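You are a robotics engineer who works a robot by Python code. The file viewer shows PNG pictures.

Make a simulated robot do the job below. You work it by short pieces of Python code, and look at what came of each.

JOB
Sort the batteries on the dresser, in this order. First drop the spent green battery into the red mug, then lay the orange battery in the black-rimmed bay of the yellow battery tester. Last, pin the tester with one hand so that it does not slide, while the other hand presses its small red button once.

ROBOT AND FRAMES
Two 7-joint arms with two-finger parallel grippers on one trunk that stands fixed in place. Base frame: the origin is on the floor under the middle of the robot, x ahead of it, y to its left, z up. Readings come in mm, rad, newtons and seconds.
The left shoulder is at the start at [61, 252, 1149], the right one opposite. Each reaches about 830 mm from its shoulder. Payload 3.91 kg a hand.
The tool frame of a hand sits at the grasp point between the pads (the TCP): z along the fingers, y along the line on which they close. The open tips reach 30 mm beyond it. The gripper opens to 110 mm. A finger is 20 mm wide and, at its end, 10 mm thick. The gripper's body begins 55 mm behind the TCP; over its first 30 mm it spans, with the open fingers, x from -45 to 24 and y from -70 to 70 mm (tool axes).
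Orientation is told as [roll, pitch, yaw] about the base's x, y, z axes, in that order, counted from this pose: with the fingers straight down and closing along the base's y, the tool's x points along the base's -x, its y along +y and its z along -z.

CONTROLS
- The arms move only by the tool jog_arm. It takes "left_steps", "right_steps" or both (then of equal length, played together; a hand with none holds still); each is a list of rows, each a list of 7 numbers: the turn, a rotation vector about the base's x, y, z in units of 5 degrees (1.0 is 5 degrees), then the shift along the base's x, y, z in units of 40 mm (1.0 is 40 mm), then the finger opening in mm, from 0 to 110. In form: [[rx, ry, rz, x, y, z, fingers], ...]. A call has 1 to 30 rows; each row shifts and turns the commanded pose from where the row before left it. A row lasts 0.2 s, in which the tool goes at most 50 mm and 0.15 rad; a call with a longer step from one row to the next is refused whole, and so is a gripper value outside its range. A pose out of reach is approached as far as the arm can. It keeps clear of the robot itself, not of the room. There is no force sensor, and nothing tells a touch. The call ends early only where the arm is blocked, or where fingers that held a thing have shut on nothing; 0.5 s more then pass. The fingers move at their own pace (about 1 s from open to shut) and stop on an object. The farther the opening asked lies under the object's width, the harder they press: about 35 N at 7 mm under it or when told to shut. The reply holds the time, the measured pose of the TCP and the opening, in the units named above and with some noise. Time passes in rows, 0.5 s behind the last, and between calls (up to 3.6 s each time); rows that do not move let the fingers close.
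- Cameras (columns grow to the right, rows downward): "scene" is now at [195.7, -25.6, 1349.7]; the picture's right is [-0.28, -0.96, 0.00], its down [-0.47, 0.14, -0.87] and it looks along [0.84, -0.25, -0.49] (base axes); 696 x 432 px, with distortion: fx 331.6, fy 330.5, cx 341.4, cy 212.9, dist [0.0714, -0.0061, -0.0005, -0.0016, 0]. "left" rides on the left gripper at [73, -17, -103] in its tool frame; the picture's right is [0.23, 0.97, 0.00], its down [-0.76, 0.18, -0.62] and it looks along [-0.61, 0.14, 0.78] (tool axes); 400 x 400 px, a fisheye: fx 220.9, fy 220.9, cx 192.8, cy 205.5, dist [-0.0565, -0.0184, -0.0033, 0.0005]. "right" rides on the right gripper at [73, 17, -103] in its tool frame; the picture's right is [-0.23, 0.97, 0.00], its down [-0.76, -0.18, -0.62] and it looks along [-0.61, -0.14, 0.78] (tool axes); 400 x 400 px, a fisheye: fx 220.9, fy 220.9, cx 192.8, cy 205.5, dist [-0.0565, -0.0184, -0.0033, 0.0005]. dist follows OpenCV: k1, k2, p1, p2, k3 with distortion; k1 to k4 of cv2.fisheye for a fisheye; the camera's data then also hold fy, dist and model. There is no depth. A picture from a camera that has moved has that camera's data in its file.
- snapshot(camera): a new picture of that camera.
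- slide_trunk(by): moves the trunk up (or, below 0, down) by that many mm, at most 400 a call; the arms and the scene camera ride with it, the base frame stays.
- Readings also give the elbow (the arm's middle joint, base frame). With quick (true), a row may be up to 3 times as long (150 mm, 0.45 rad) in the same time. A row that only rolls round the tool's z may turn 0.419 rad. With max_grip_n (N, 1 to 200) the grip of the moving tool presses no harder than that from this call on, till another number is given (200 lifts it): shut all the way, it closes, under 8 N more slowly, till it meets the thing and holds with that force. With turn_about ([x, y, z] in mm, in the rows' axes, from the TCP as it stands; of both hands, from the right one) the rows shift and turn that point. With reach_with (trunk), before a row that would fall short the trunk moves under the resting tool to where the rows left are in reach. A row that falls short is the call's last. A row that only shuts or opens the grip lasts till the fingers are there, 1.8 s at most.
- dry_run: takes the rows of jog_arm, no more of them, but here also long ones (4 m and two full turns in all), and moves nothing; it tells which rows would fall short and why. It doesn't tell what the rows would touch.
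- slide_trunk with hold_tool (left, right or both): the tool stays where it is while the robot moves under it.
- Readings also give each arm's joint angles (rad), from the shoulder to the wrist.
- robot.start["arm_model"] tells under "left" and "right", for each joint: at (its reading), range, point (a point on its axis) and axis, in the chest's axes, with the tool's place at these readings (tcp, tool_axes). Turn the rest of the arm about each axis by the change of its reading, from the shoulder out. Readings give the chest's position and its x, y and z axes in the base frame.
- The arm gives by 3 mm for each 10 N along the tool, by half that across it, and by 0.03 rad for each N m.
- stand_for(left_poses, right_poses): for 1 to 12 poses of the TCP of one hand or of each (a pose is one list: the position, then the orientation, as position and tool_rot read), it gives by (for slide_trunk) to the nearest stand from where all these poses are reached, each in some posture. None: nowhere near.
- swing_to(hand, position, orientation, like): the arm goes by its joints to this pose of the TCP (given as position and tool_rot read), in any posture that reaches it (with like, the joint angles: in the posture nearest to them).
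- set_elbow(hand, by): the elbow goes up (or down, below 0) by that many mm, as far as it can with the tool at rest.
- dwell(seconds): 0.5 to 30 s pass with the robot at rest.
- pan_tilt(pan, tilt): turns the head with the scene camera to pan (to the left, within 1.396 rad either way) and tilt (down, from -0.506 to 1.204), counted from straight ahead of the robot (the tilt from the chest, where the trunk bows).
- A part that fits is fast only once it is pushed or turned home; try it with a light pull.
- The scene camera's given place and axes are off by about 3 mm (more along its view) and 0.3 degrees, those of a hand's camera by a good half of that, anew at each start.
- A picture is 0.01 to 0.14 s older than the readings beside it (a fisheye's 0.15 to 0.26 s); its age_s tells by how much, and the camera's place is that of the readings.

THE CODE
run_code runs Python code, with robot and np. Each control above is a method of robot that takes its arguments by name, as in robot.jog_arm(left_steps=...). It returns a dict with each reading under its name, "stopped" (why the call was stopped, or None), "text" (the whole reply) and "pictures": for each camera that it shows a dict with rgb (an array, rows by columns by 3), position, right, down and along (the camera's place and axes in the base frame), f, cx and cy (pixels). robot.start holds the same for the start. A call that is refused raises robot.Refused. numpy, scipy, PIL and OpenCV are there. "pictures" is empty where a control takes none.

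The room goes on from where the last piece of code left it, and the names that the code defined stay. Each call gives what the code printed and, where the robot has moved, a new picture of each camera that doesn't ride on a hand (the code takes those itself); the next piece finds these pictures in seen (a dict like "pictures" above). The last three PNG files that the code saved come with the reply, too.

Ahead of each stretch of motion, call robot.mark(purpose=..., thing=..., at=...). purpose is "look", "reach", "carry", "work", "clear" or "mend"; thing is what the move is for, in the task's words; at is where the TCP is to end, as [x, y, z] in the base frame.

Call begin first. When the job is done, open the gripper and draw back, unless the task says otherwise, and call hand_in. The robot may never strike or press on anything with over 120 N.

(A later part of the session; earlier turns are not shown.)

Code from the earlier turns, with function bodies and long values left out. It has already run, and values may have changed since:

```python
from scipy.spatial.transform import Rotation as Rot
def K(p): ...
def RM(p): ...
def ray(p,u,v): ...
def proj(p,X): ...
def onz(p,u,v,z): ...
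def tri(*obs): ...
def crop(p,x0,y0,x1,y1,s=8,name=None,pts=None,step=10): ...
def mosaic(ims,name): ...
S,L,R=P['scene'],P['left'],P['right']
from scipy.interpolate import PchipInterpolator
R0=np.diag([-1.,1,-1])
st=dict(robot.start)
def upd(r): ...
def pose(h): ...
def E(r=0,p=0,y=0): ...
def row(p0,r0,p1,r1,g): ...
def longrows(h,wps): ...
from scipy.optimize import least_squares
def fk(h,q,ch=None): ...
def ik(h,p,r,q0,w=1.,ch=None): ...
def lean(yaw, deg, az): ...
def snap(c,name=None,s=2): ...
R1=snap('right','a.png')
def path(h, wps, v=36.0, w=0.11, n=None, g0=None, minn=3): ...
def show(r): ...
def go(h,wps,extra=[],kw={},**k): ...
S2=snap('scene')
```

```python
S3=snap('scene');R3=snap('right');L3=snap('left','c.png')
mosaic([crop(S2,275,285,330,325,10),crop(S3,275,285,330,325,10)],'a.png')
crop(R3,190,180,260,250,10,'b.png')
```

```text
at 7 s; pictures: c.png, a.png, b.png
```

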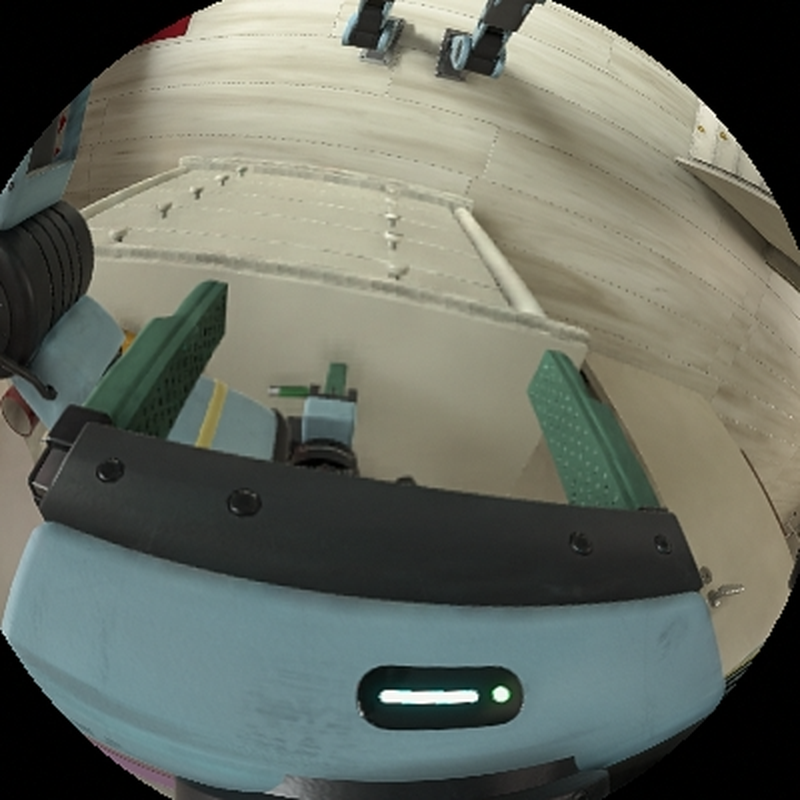

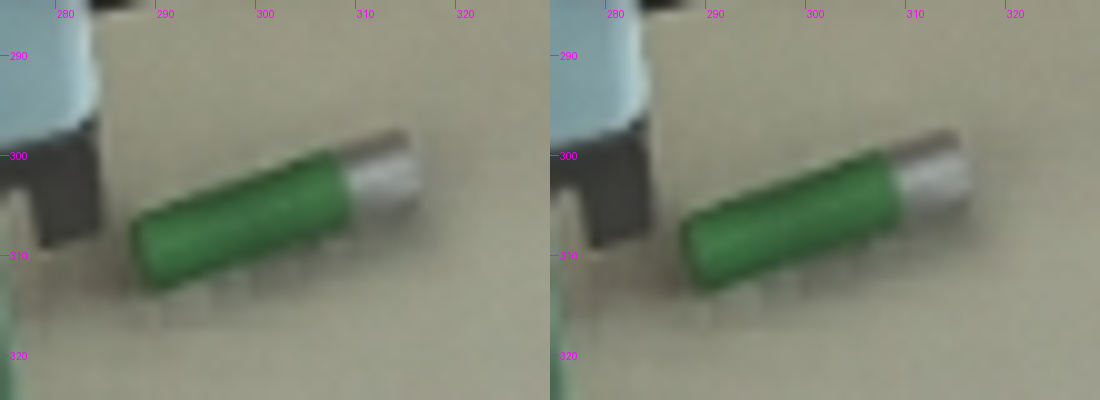

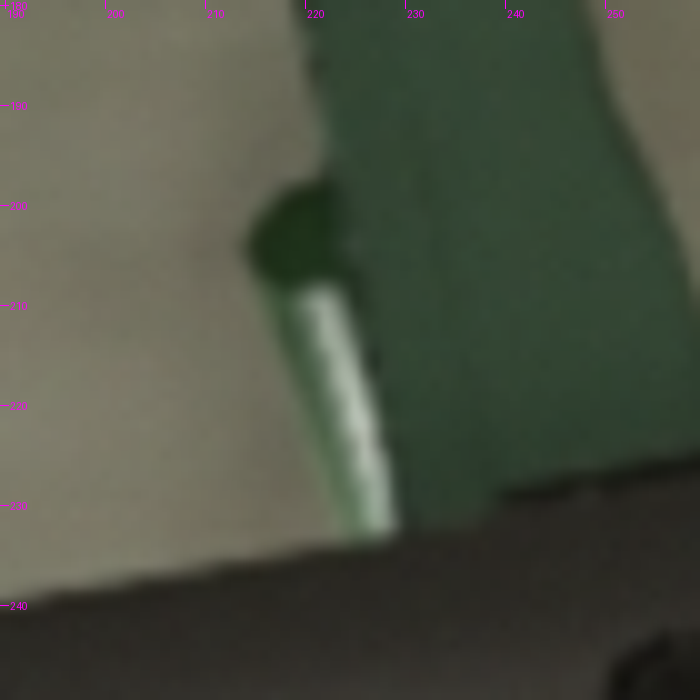

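```python
print(tri((S3,288.7,310),(R3,221.5,203)))
for z in [920,922]:
    a,b=onz(S3,288.7,310,z),onz(S3,315.5,301.3,z);a0,b0=onz(S,250.5,330.5,z),onz(S,281.3,322,z)
    print(a,b,(a+b)/2-(a0+b0)/2,np.degrees(np.arctan2(*(b-a)[[1,0]])),np.degrees(np.arctan2(*(b0-a0)[[1,0]])),onz(R3,221.5,203,z))
```

```text
(array([621. , -53.7, 919.5]), [4.2, 4.2])
[624.83  -56.563 920.   ] [ 631.768 -105.206  920.   ] [ 27.663 -64.228   0.   ] -81.88237929633613 -86.50164820526949 [618.806 -48.654 920.   ]
[622.832 -56.419 922.   ] [ 629.738 -104.835  922.   ] [ 27.534 -63.929   0.   ] -81.88237929633611 -86.50164820526953 [618.733 -47.06  922.   ]
at 7 s; pictures: none, as the robot has not moved
```

```python
robot.mark(purpose='mend',thing='green battery',at=[630,-82,949])
r=go('right',[([607,-26,974],E(y=-86),44),([629,-81,980],E(y=-82),44)],v=22)
R4=snap('right','a.png');S4=snap('scene');crop(R4,160,100,240,200,9,'b.png')
```

```text
6 rows
stopped None t 9.1
left [366.8, -11.3, 1252.7] [-0.1 -0.1 -0.1] gap 110.2 q [2.532, 0.141, -1.25, 1.552, -1.033, 1.929, -1.546] elb [346.0, 270.6, 1317.7]
right [628.6, -81.4, 980.1] [ -0.2  -0.4 -82.3] gap 43.7 q [2.112, 0.166, -1.688, 0.97, -1.442, 1.548, -0.908] elb [393.7, -277.1, 1177.4]
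chest [43.2, 0.4, 1158.5]
at 9 s; pictures: scene, a.png, b.png
```

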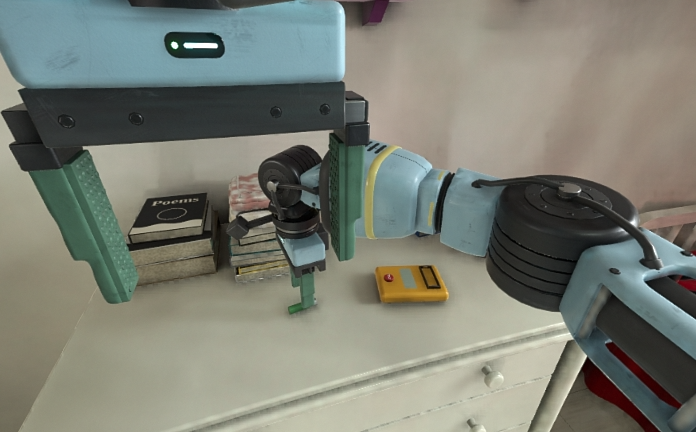

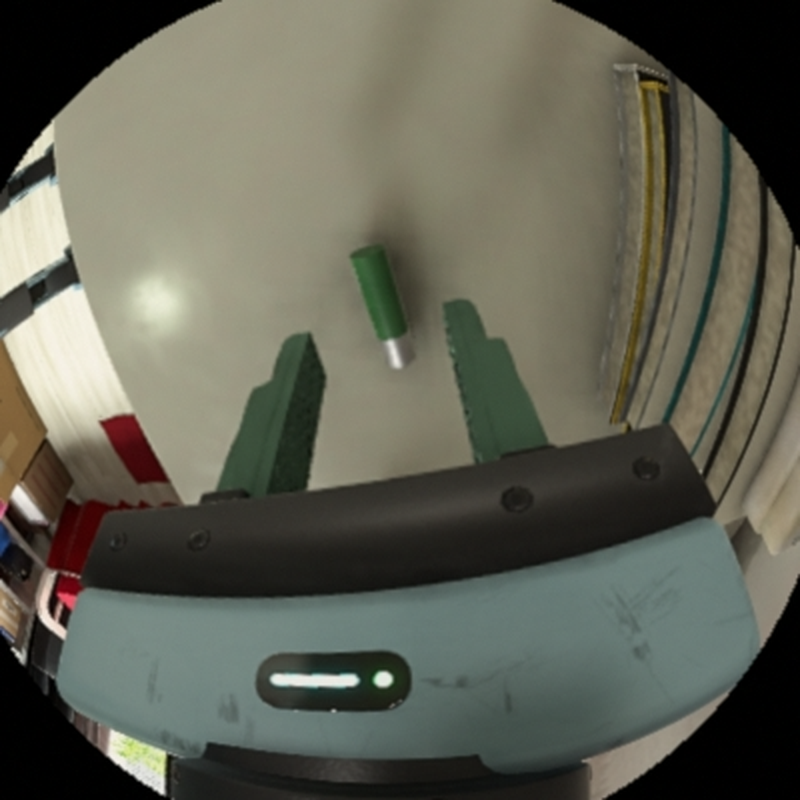

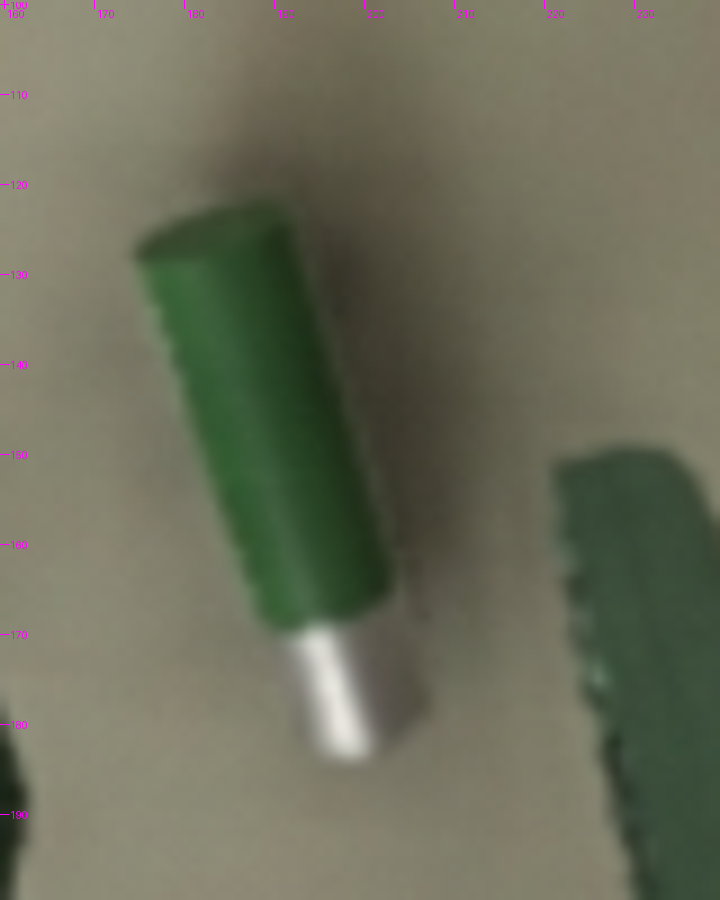

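```python
print(tri((S3,288.7,310),(R4,183,125.3)),tri((R3,221.5,203),(R4,183,125.3)),tri((S3,315.5,301.3),(R4,200,179.7)))
for z in [919,922,925]:
    a,b=onz(R4,183,125.3,z),onz(R4,200,179.7,z);print(z,a,b,(a+b)/2,np.linalg.norm(a-b),np.degrees(np.arctan2(*(b-a)[[1,0]])),np.linalg.norm(onz(R4,174.5,127.8,z)-onz(R4,191.7,123,z)))
mosaic([crop(S3,275,285,330,325,10),crop(S4,275,285,330,325,10)],'a.png')
```

```text
(array([623. , -56.2, 921.6]), [0.3, 0.3]) (array([620.5, -62.4, 902.3]), [1.0, 1.0]) (array([ 631.6, -105.9,  921. ]), [1.0, 1.0])
919 [622.784 -56.727 919.   ] [ 631.866 -108.283  919.   ] [627.325 -82.505 919.   ] 52.350065219162424 -80.00907047484313 13.912524409741064
922 [623.02  -55.761 922.   ] [ 631.936 -106.375  922.   ] [627.478 -81.068 922.   ] 51.39302563563114 -80.00907047484306 13.658182098776987
925 [623.256 -54.795 925.   ] [ 632.006 -104.466  925.   ] [627.631 -79.631 925.   ] 50.43598605209984 -80.00907047484299 13.403839787812691
at 9 s; pictures: a.png
```

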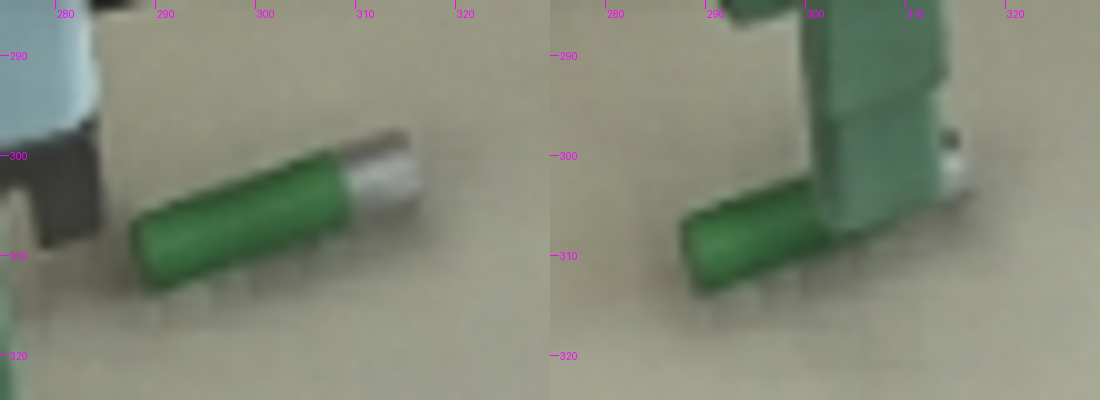

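```python
robot.mark(purpose='reach',thing='green battery',at=[627.5,-81,947.5])
r=go('right',[([627.5,-81,947.5],E(y=-80.5),34)],v=14)
R5=snap('right','a.png')
```

```text
4 rows
stopped None t 10.2
left [366.8, -11.4, 1252.8] [ 0.  -0.1 -0.1] gap 110.2 q [2.532, 0.141, -1.25, 1.552, -1.033, 1.929, -1.546] elb [346.0, 270.6, 1317.7]
right [627.2, -80.6, 949.1] [ -0.1   0.  -80.8] gap 35.6 q [2.061, 0.178, -1.7, 0.991, -1.468, 1.494, -0.927] elb [395.3, -282.2, 1159.4]
chest [43.2, 0.3, 1158.5]
at 10 s; pictures: scene, a.png
```

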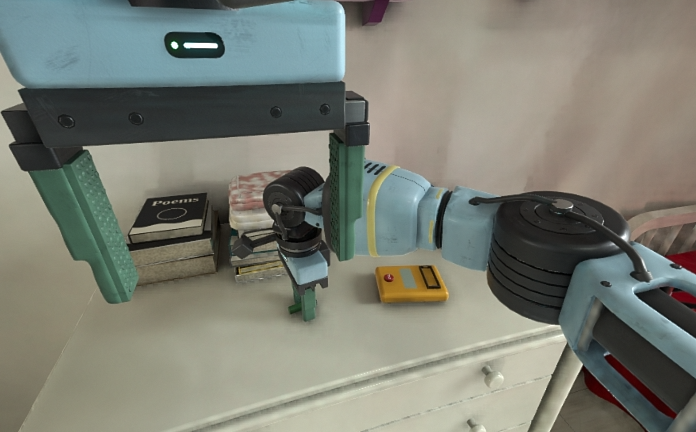

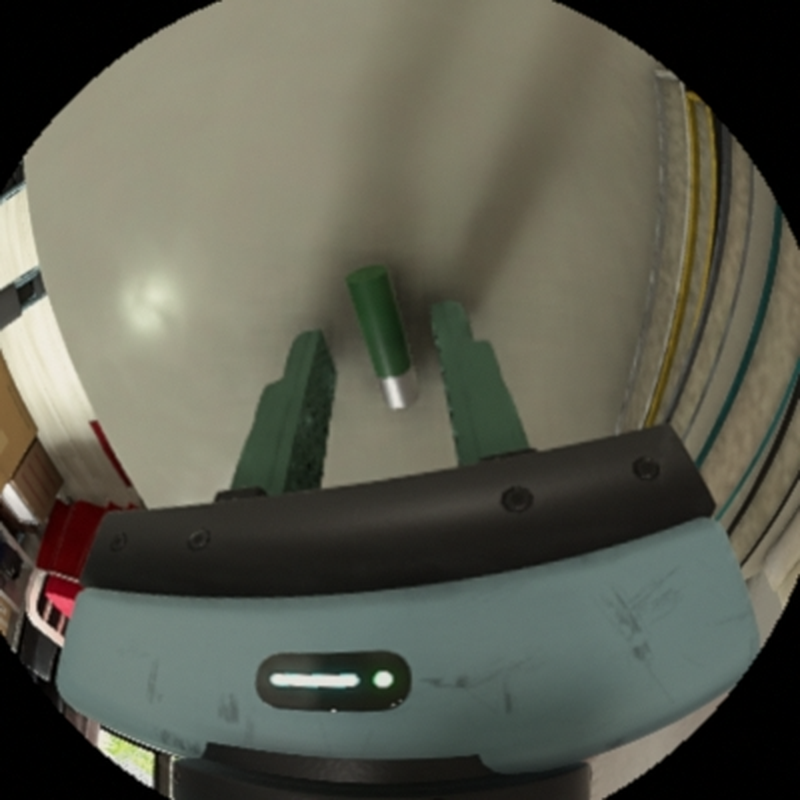

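```python
r=upd(robot.jog_arm(right_steps=[[0,0,0,0,0,0,0]],max_grip_n=20));show(r)
R6=snap('right');S6=snap('scene');mosaic([crop(R5,140,110,250,220,6),crop(R6,140,110,250,220,6)],'a.png')
```

```text
stopped None t 11.8
left [366.8, -11.2, 1252.7] [-0.1 -0.1 -0.1] gap 110.2 q [2.532, 0.141, -1.25, 1.552, -1.033, 1.929, -1.546] elb [346.0, 270.6, 1317.7]
right [627.1, -80.6, 949.2] [ -0.1   0.2 -80.4] gap 13.0 q [2.061, 0.182, -1.698, 0.995, -1.468, 1.491, -0.932] elb [391.7, -284.2, 1162.3]
chest [43.2, 0.4, 1158.5]
at 12 s; pictures: scene, a.png
```

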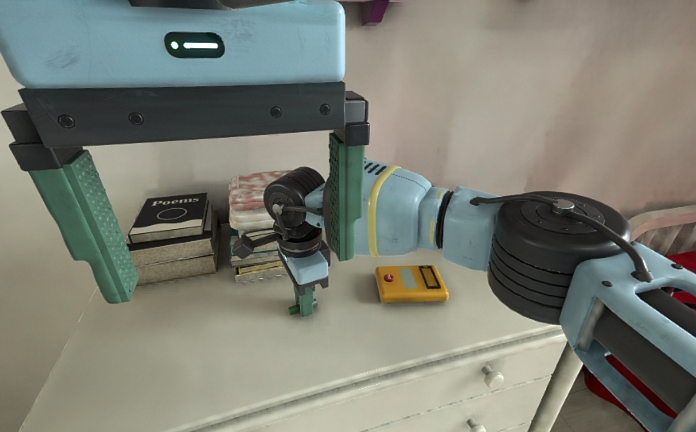

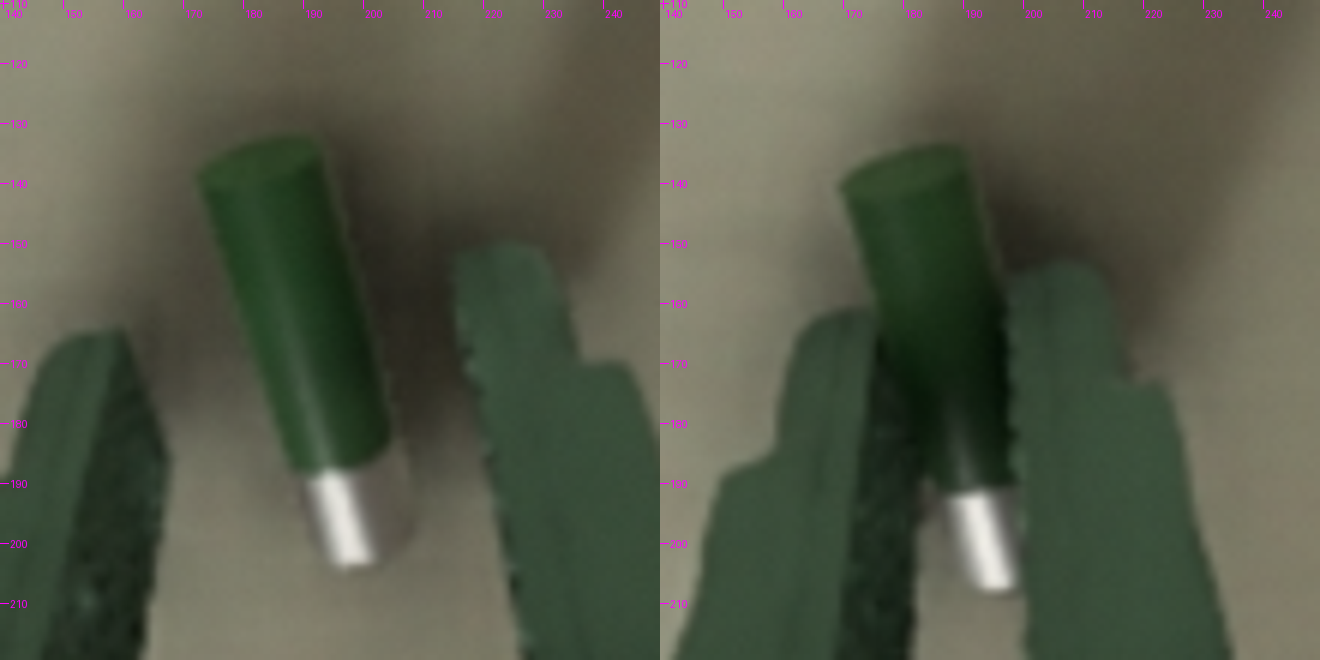

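```python
wps=[([628,-92,1005],E(y=-80.5),0),([650,-280,1072],lean(-80,7,-21),0),([686,-497,1075],lean(-80,16,-21),0)]
rows=path('right',wps,g0=0)
d=robot.dry_run(right_steps=rows);print(d['text'])
if 'fall short: row' not in d['text']:
    robot.mark(purpose='carry',thing='green battery',at=[686,-497,1020])
    r=go('right',wps,g0=0)
    R7=snap('right','a.png');S7=snap('scene');L7=snap('left')
```

```text
every row is in reach
19 rows
stopped None t 16.1
left [366.7, -11.3, 1252.8] [ 0.  -0.1 -0.1] gap 110.2 q [2.529, 0.141, -1.25, 1.553, -1.035, 1.927, -1.546] elb [346.0, 270.6, 1317.7]
right [687.0, -495.7, 1072.7] [ 14.   -8.4 -81. ] gap 13.0 q [2.227, 0.66, -1.662, 0.611, -1.595, 1.457, -1.798] elb [336.2, -434.5, 1201.3]
chest [43.0, 0.4, 1159.2]
at 16 s; pictures: scene, a.png
```

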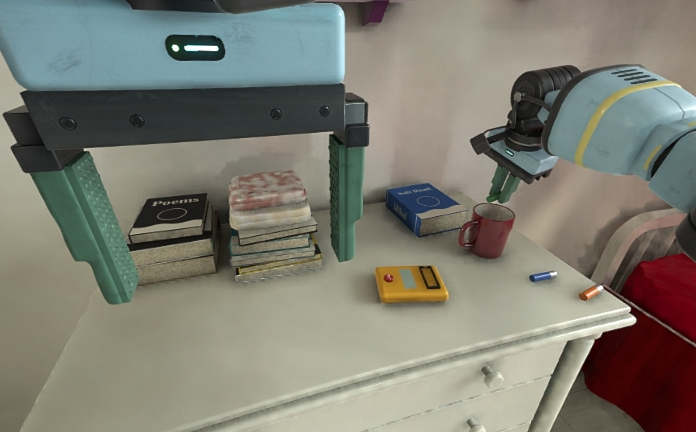

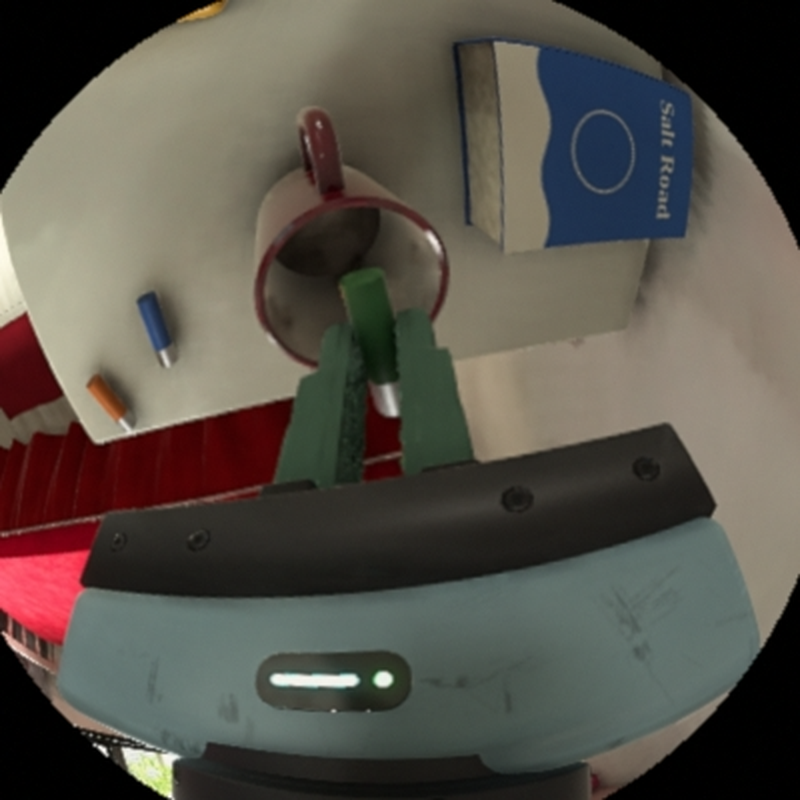

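```python
obsR=[(127,145),(132,127),(148,108),(175,98),(200,101.5),(219,117),(224.5,136),(221,152),(132,164),(146,179)]
obsS=[(472.5,208.5),(514.5,215),(488,202),(500,221),(480,217),(505,206)]
def f(x):
    return [np.linalg.norm(onz(R7,u,v,x[2])[:2]-x[:2])-x[3] for u,v in obsR]+[.5*(np.linalg.norm(onz(S,u,v,x[2])[:2]-x[:2])-x[3]) for u,v in obsS]
s=least_squares(f,[693,-500,1010,40]);print(s.x,s.fun);mug=s.x
th=np.linspace(0,2*np.pi,36);C=np.c_[mug[0]+mug[3]*np.cos(th),mug[1]+mug[3]*np.sin(th),np.full(36,mug[2])]
mosaic([crop(R7,110,80,240,220,6,pts=C),crop(S7,450,165,530,265,8,pts=C)],'a.png')
crop(R7,30,135,110,230,9,'b.png')
def tool(h,v):
    p,r=pose(h);return p+r.apply(np.array(v,float)@R0)
def intool(h,X):
    p,r=pose(h);return r.inv().apply(np.array(X)-p)@R0
print(tool('right',[0,0,25]))
```

```text
[ 691.067 -494.868 1012.79    39.75 ] [-0.088 -0.068  0.416  0.195  0.071  0.156 -0.033 -0.567 -0.822 -0.55  -1.544  1.118  0.597  0.554  0.697  1.155]
[ 693.519 -498.236 1048.699]
at 16 s; pictures: a.png, b.png
```

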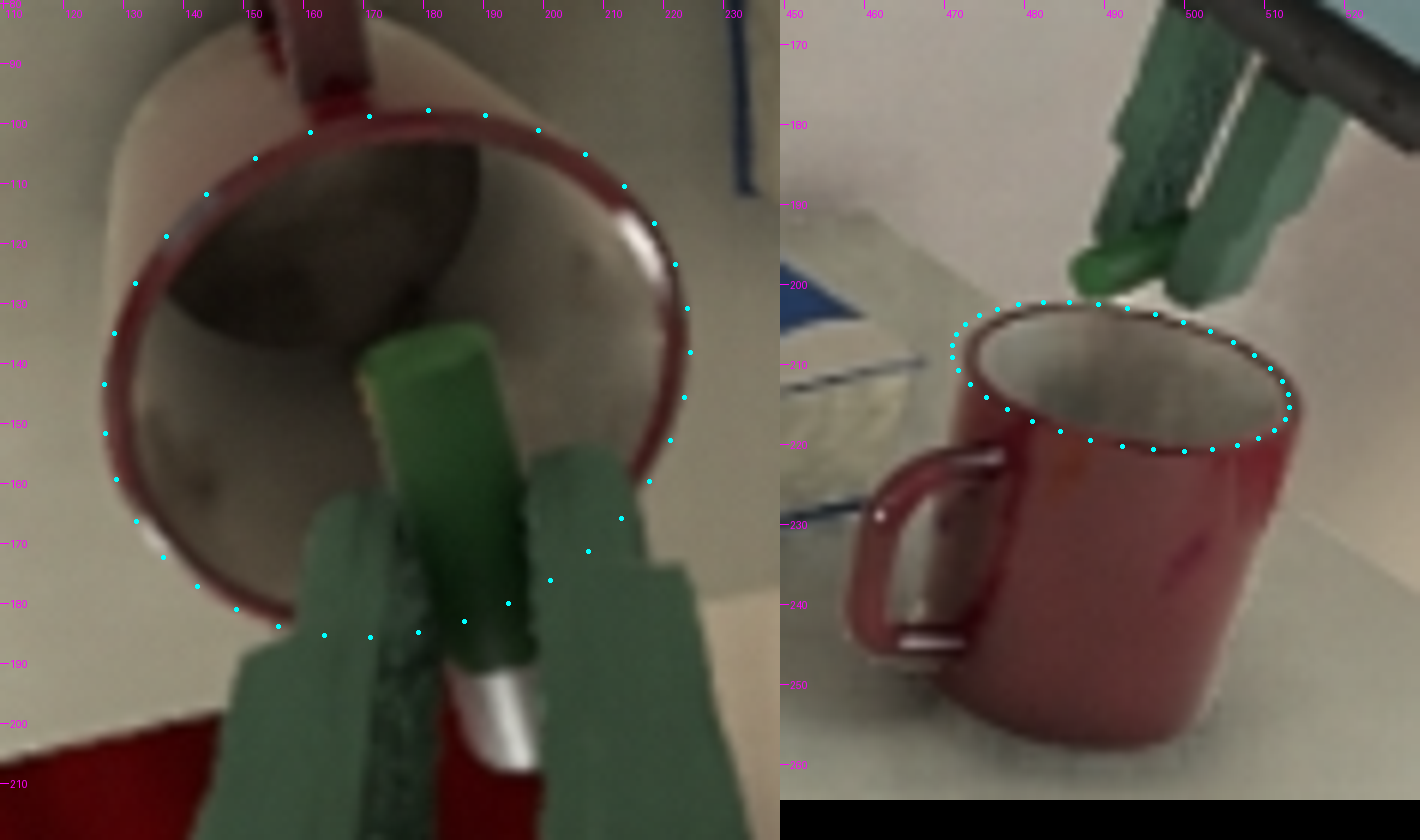

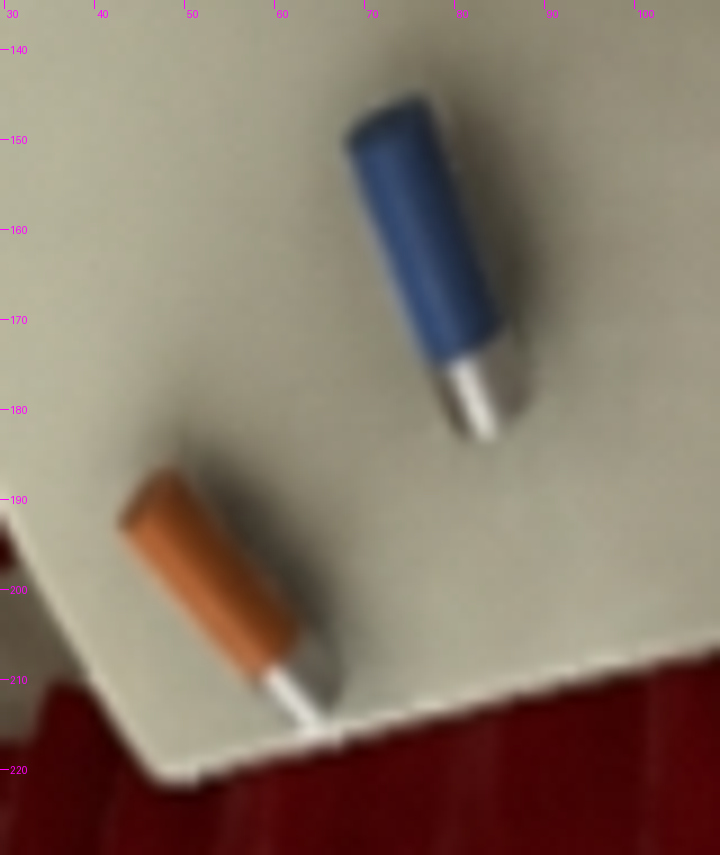

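```python
print(tri((R4,183,125.3),(R5,182.8,136.7)),tri((R4,195.7,166),(R5,196,184.5)))
a,b=onz(R7,46,189.7,924),onz(R7,64.3,213.3,924);print('orange',a,b,(a+b)/2,np.degrees(np.arctan2(*(b-a)[[1,0]])))
print(tri((R7,46,189.7),(S,582.5,296),(R,139,210)),tri((R7,72.3,148),(S,531.7,277.7),(R,162,224)))
robot.mark(purpose='carry',thing='green battery',at=[689,-494,1020])
r=go('right',[([689.5,-493,1020],lean(-80,15,-21),0)],g0=0,v=16)
R8=snap('right','a.png')
```

```text
(array([620.9, -65.1, 893. ]), [0.1, 0.1]) (array([ 628.5, -105.2,  899.1]), [0.0, 0.0])
orange [ 515.109 -560.117  924.   ] [ 524.359 -609.655  924.   ] [ 519.734 -584.886  924.   ] -79.42335800027226
(array([ 513.5, -562.5,  922.9]), [1.5, 1.2, 0.6]) (array([ 576.6, -515.4,  923.5]), [2.0, 1.1, 1.0])
5 rows
stopped None t 17.4
left [367.0, -11.1, 1252.7] [-0.1 -0.1 -0.1] gap 110.2 q [2.529, 0.141, -1.25, 1.553, -1.035, 1.927, -1.546] elb [346.0, 270.6, 1317.7]
right [688.4, -494.5, 1020.1] [ 12.9  -7.5 -80.9] gap 13.0 q [2.14, 0.675, -1.658, 0.644, -1.588, 1.395, -1.773] elb [338.1, -437.7, 1178.4]
chest [43.2, 0.6, 1159.2]
at 17 s; pictures: scene, a.png
```

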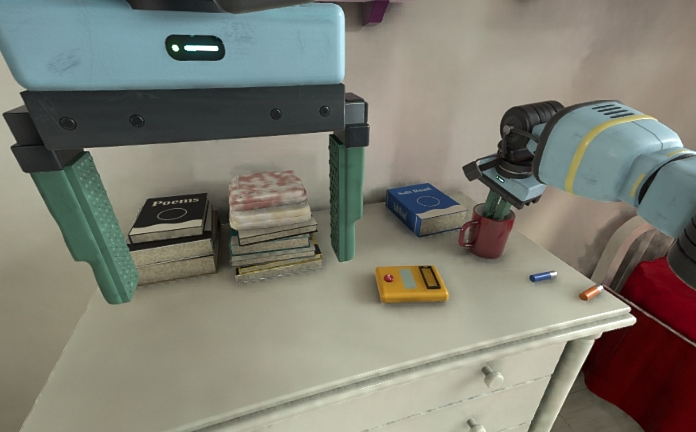

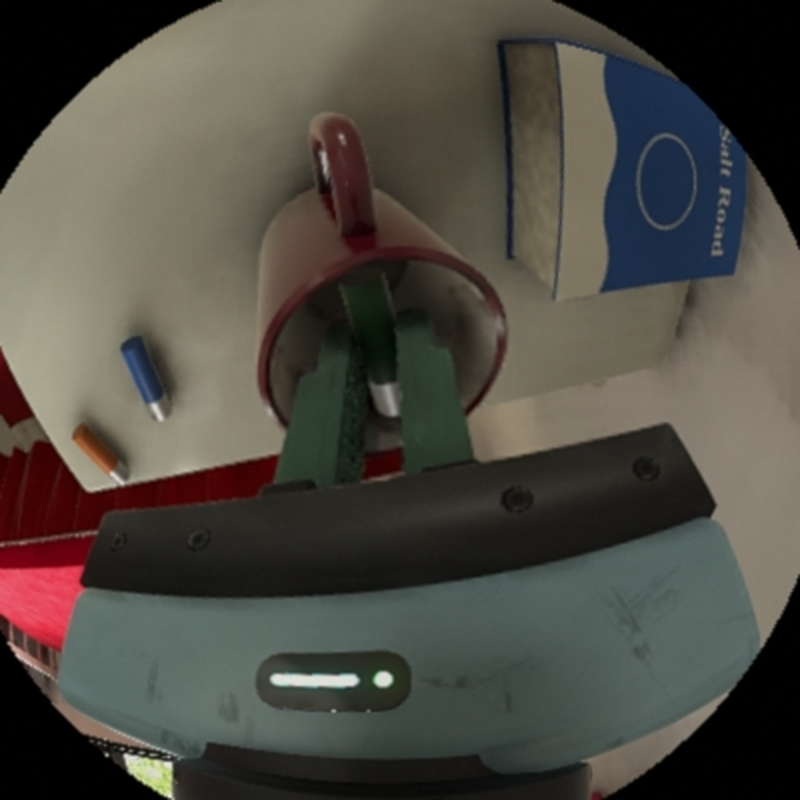

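```python
robot.mark(purpose='clear',thing='green battery',at=[680,-494,1078])
rows=[[0,0,0,0,0,0,22]]+path('right',[([680,-494,1078],lean(-80,15,-21),22)],g0=22,v=22)
r=upd(robot.jog_arm(right_steps=rows));show(r)
R9=snap('right','a.png');crop(R9,120,80,250,210,6,'b.png')
```

```text
stopped None t 19.0
left [366.7, -11.1, 1252.7] [-0.1 -0.1 -0.1] gap 110.2 q [2.529, 0.141, -1.25, 1.553, -1.035, 1.927, -1.546] elb [346.0, 270.6, 1317.7]
right [680.6, -495.2, 1078.1] [ 13.   -7.6 -80.8] gap 22.1 q [2.236, 0.663, -1.649, 0.618, -1.595, 1.496, -1.799] elb [336.4, -433.5, 1206.2]
chest [42.9, 0.5, 1159.2]
at 19 s; pictures: scene, a.png, b.png
```

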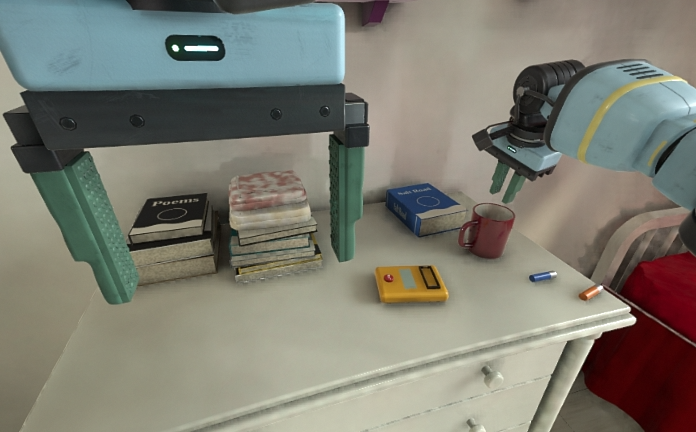

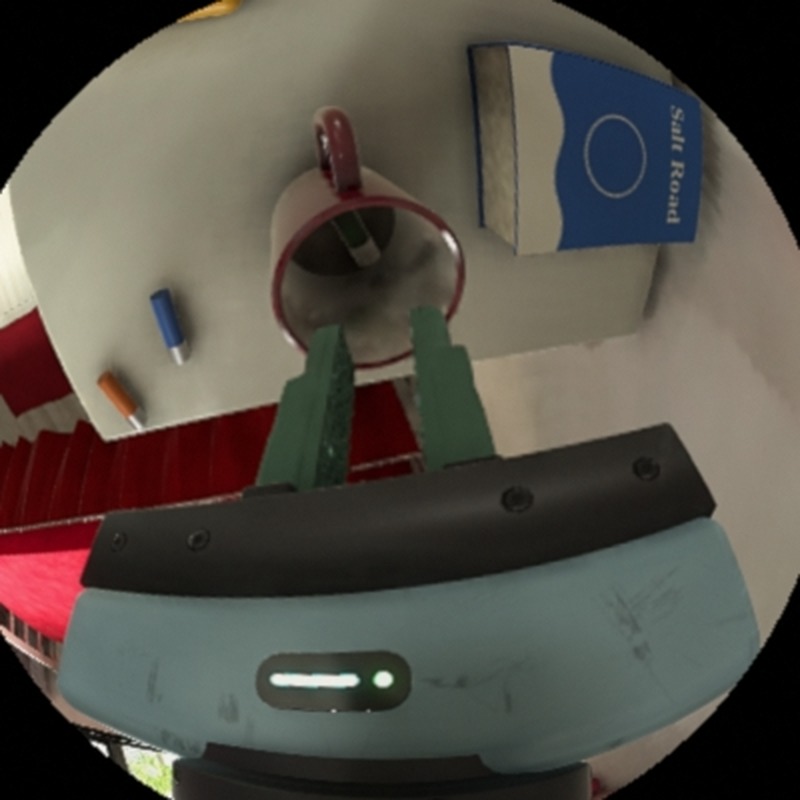

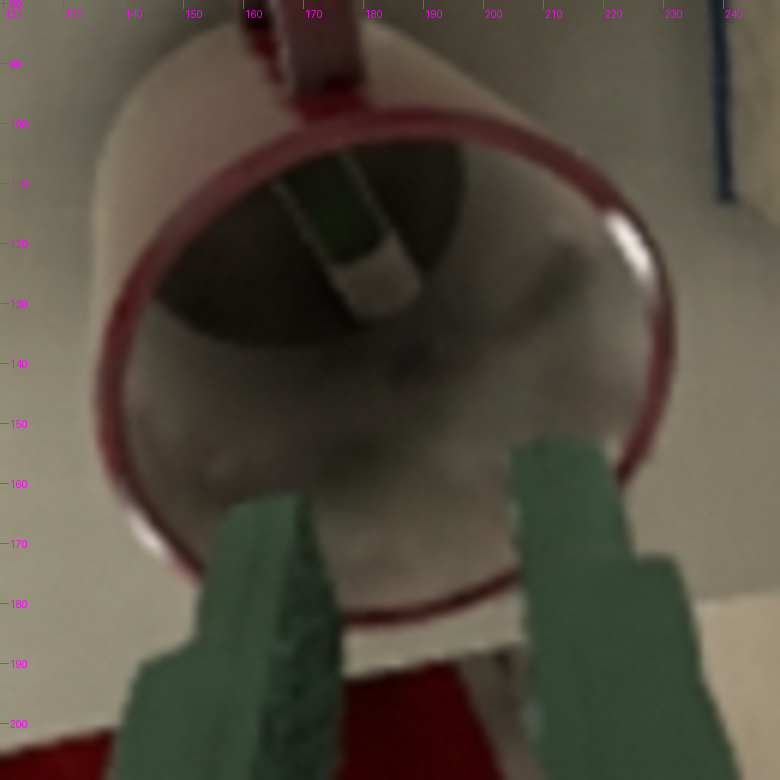

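```python
wps=[([590,-545,1062],lean(-79,6,-21),34),([519.5,-587,985],E(y=-78.5),40)]
d=robot.dry_run(right_steps=path('right',wps));print(d['text'])
if 'fall short: row' not in d['text']:
    robot.mark(purpose='reach',thing='orange battery',at=[519.5,-587,951])
    r=go('right',wps,v=32)
    R10=snap('right','a.png');S10=snap('scene');crop(R10,160,100,240,200,9,'b.png')
```

```text
every row is in reach
10 rows
stopped None t 21.5
left [366.7, -11.3, 1252.8] [-0.1 -0.1 -0.1] gap 110.2 q [2.532, 0.141, -1.248, 1.552, -1.033, 1.929, -1.546] elb [346.8, 269.8, 1322.5]
right [518.0, -586.3, 984.4] [  0.2  -0.2 -78.7] gap 38.3 q [2.178, 1.19, -1.726, 1.178, -1.517, 1.583, -1.785] elb [209.9, -549.3, 1169.4]
chest [43.2, 0.3, 1158.4]
at 21 s; pictures: scene, a.png, b.png
```

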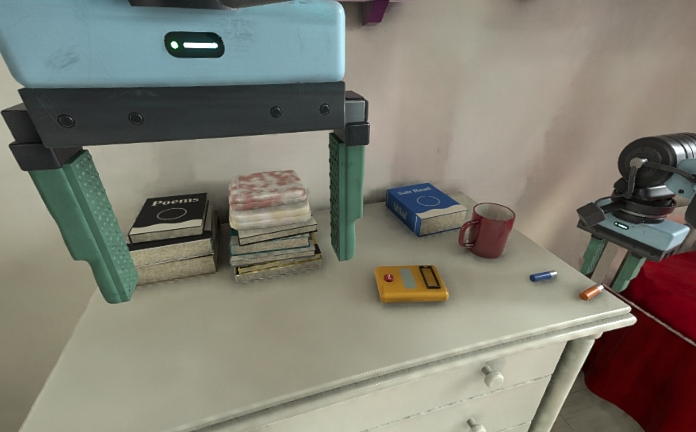

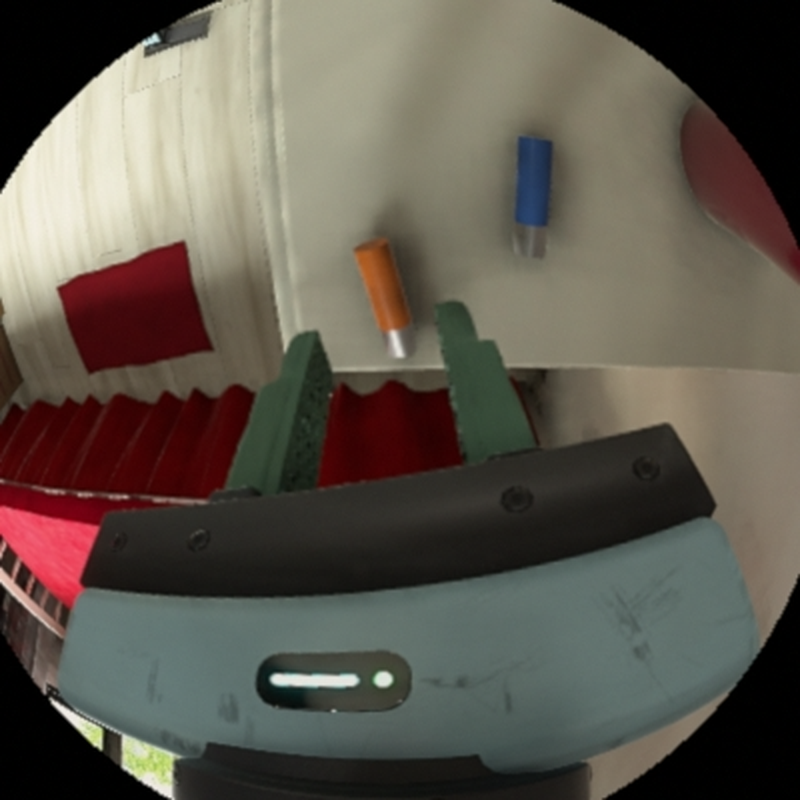

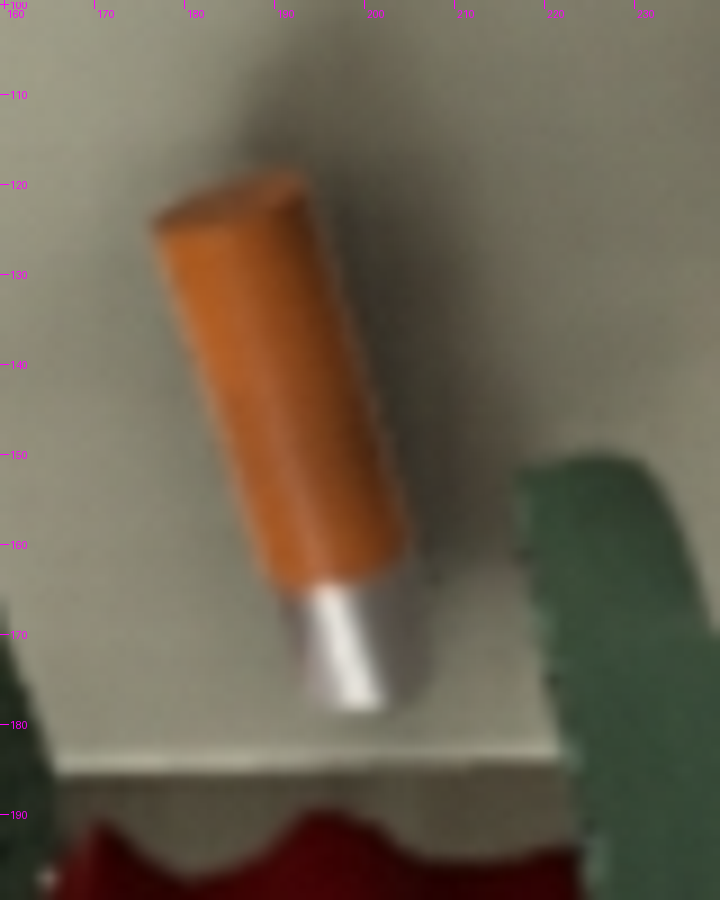

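```python
print(tri((R10,185,121.8),(R7,46,189.7)),tri((R10,185,121.8),(S10,582.5,296)),tri((R10,185,121.8),(R,139,210)))
print(tri((R10,200.5,175),(R7,64.3,213.3)))
for z in [921,924,927]:
    a,b=onz(R10,185,121.8,z),onz(R10,200.5,175,z);print(z,a,b,(a+b)/2,np.linalg.norm(a-b),np.degrees(np.arctan2(*(b-a)[[1,0]])),np.linalg.norm(onz(R10,176.3,124.3,z)-onz(R10,193.7,119.5,z)))
# green battery in the tool frame while held
o,d=ray(R6,180.2,138.2);print([ (o+d*(z-o[2])/d[2]).round(1) for z in (922,926)], [np.linalg.norm(onz(R6,169.3,141,z)-onz(R6,191,135.5,z)) for z in (922,926)])
```

```text
(array([ 513.6, -561.2,  921.7]), [0.4, 0.4]) (array([ 513. , -560.3,  925.3]), [0.7, 0.7]) (array([ 513.1, -561.7,  922.9]), [1.2, 1.2])
(array([ 524.6, -608.8,  924.5]), [0.4, 0.4])
921 [ 513.359 -561.051  921.   ] [ 524.601 -610.381  921.   ] [ 518.98  -585.716  921.   ] 50.59442443627319 -77.16192972785589 14.107461546662048
924 [ 513.484 -560.149  924.   ] [ 524.524 -608.59   924.   ] [ 519.004 -584.37   924.   ] 49.68281318516923 -77.16192972785576 13.853273050325875
927 [ 513.609 -559.248  927.   ] [ 524.446 -606.8    927.   ] [ 519.028 -583.024  927.   ] 48.77120193406515 -77.1619297278557 13.599084553989618
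[array([619.1, -54.6, 922. ]), array([619.4, -53.1, 926. ])] [np.float64(14.062130956173755), np.float64(13.627443755055527)]
at 21 s; pictures: none, as the robot has not moved
```

```python
def toolpts(pos,rot,V): return np.array(pos)+Rot.from_euler('xyz',rot,degrees=True).apply(np.array(V,float)@R0)
V=[[sx*10,sy*y,30] for sx in(-1,1) for sy in(-1,1) for y in (6.5,16.5)]+[[25,0,26.5]]
X7=toolpts([687.0,-495.7,1072.7],[14,-8.4,-81],V)
X6=toolpts([627.1,-80.6,949.2],[-.1,.2,-80.4],V)
mosaic([crop(S7,475,170,525,215,12,pts=X7),crop(R7,150,125,230,215,7,pts=X7)],'a.png')
mosaic([crop(S6,280,290,325,330,14,pts=X6)],'b.png')
Xb=tri((S7,488,198.5),(R7,180.2,138.5));print(Xb, Rot.from_euler('xyz',[14,-8.4,-81],degrees=True).inv().apply(Xb[0]-[687.0,-495.7,1072.7])@R0)
```

```text
(array([ 686.6, -472.5, 1047.3]), [1.2, 1.2]) [26.441 -2.129 21.907]
at 21 s; pictures: a.png, b.png
```

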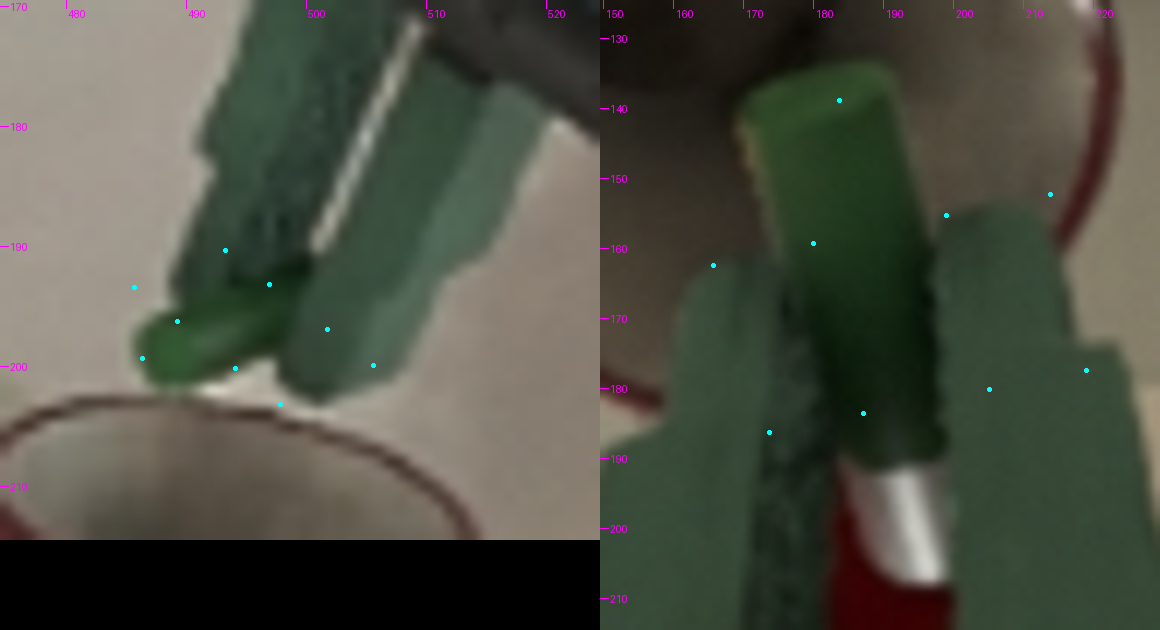

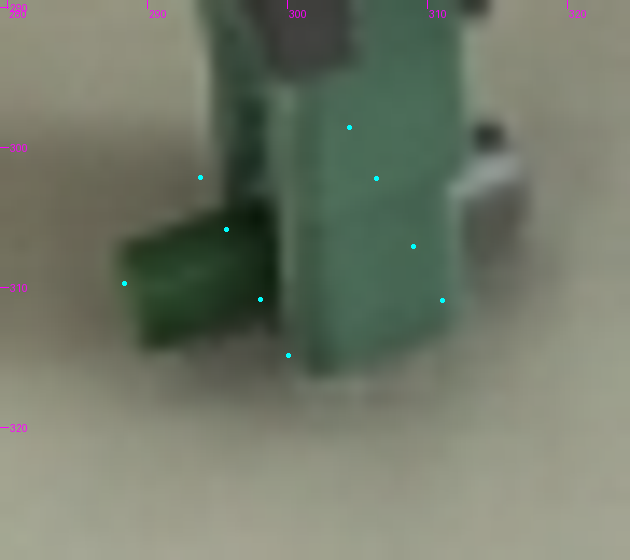

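```python
robot.mark(purpose='reach',thing='orange battery',at=[520,-583.5,951])
r=go('right',[([519.5,-583.2,950.6],E(y=-77.3),32)],v=14)
R11=snap('right','a.png')
```

```text
4 rows
stopped None t 22.6
left [366.6, -11.3, 1252.8] [ 0.  -0.1 -0.1] gap 110.2 q [2.532, 0.141, -1.248, 1.552, -1.033, 1.929, -1.546] elb [346.8, 269.8, 1322.5]
right [520.9, -582.8, 950.9] [ -0.1  -0.1 -77.1] gap 32.3 q [2.108, 1.18, -1.733, 1.171, -1.51, 1.515, -1.806] elb [218.0, -544.1, 1160.3]
chest [43.1, 0.3, 1158.4]
at 23 s; pictures: scene, a.png
```

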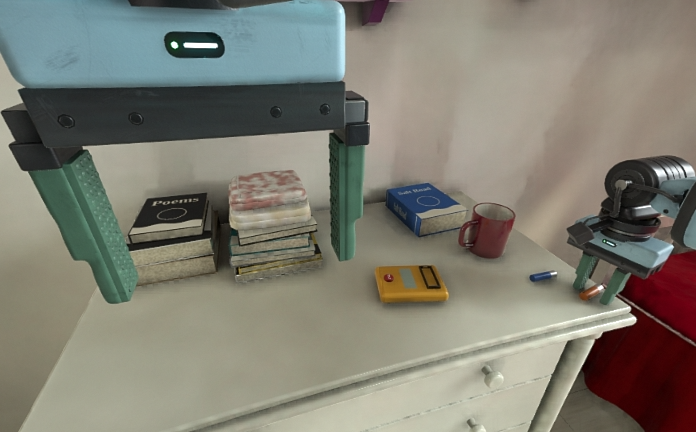

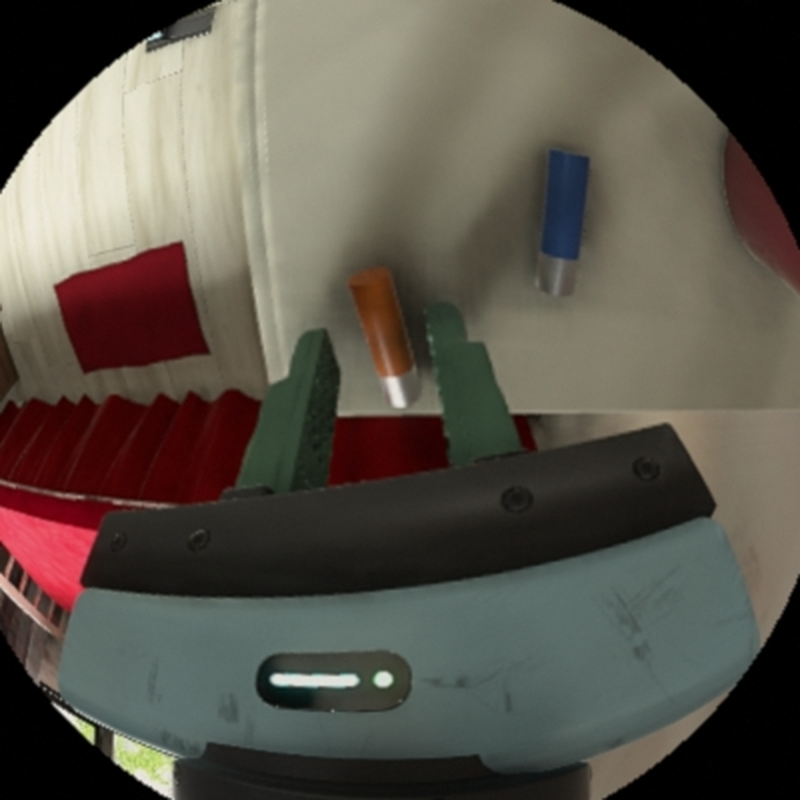

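```python
r=upd(robot.jog_arm(right_steps=[[0,0,0,0,0,0,0]],max_grip_n=20));show(r)
R12=snap('right');S12=snap('scene');p12=pose('right')
wps=[([524,-574,995],E(y=-74),0),([570,-440,1030],E(y=-42),0),([612,-315,1012],E(y=-15),0)]
if 11<r['right_finger_gap']<15:
    d=robot.dry_run(right_steps=path('right',wps,g0=0));print(d['text'])
    if 'fall short: row' not in d['text']:
        robot.mark(purpose='carry',thing='orange battery',at=[613,-316,978])
        r=go('right',wps,g0=0,v=32)
        R13=snap('right','a.png');S13=snap('scene');L13=snap('left');p13=pose('right')
        crop(R13,140,80,300,220,7,'b.png');crop(S13,365,225,465,310,10,'c.png')
```

```text
stopped None t 24.0
left [366.8, -11.2, 1252.7] [-0.1 -0.1 -0.1] gap 110.2 q [2.532, 0.141, -1.248, 1.552, -1.033, 1.929, -1.546] elb [346.8, 269.8, 1322.5]
right [520.4, -582.3, 951.0] [ -0.1  -0.2 -77.1] gap 12.7 q [2.108, 1.182, -1.731, 1.176, -1.511, 1.515, -1.805] elb [211.9, -548.4, 1156.2]
chest [43.2, 0.4, 1158.4]
every row is in reach
16 rows
stopped None t 27.6
left [366.9, -11.1, 1252.7] [ 0.  -0.1 -0.1] gap 110.2 q [2.527, 0.141, -1.251, 1.555, -1.035, 1.925, -1.546] elb [347.1, 271.3, 1323.4]
right [613.3, -316.3, 1014.1] [ -0.1   0.1 -15.1] gap 12.7 q [2.162, 0.696, -1.665, 1.222, -1.464, 1.614, -2.356] elb [331.8, -443.8, 1189.2]
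chest [43.6, 1.2, 1158.5]
at 28 s; pictures: scene, a.png, b.png, c.png
```

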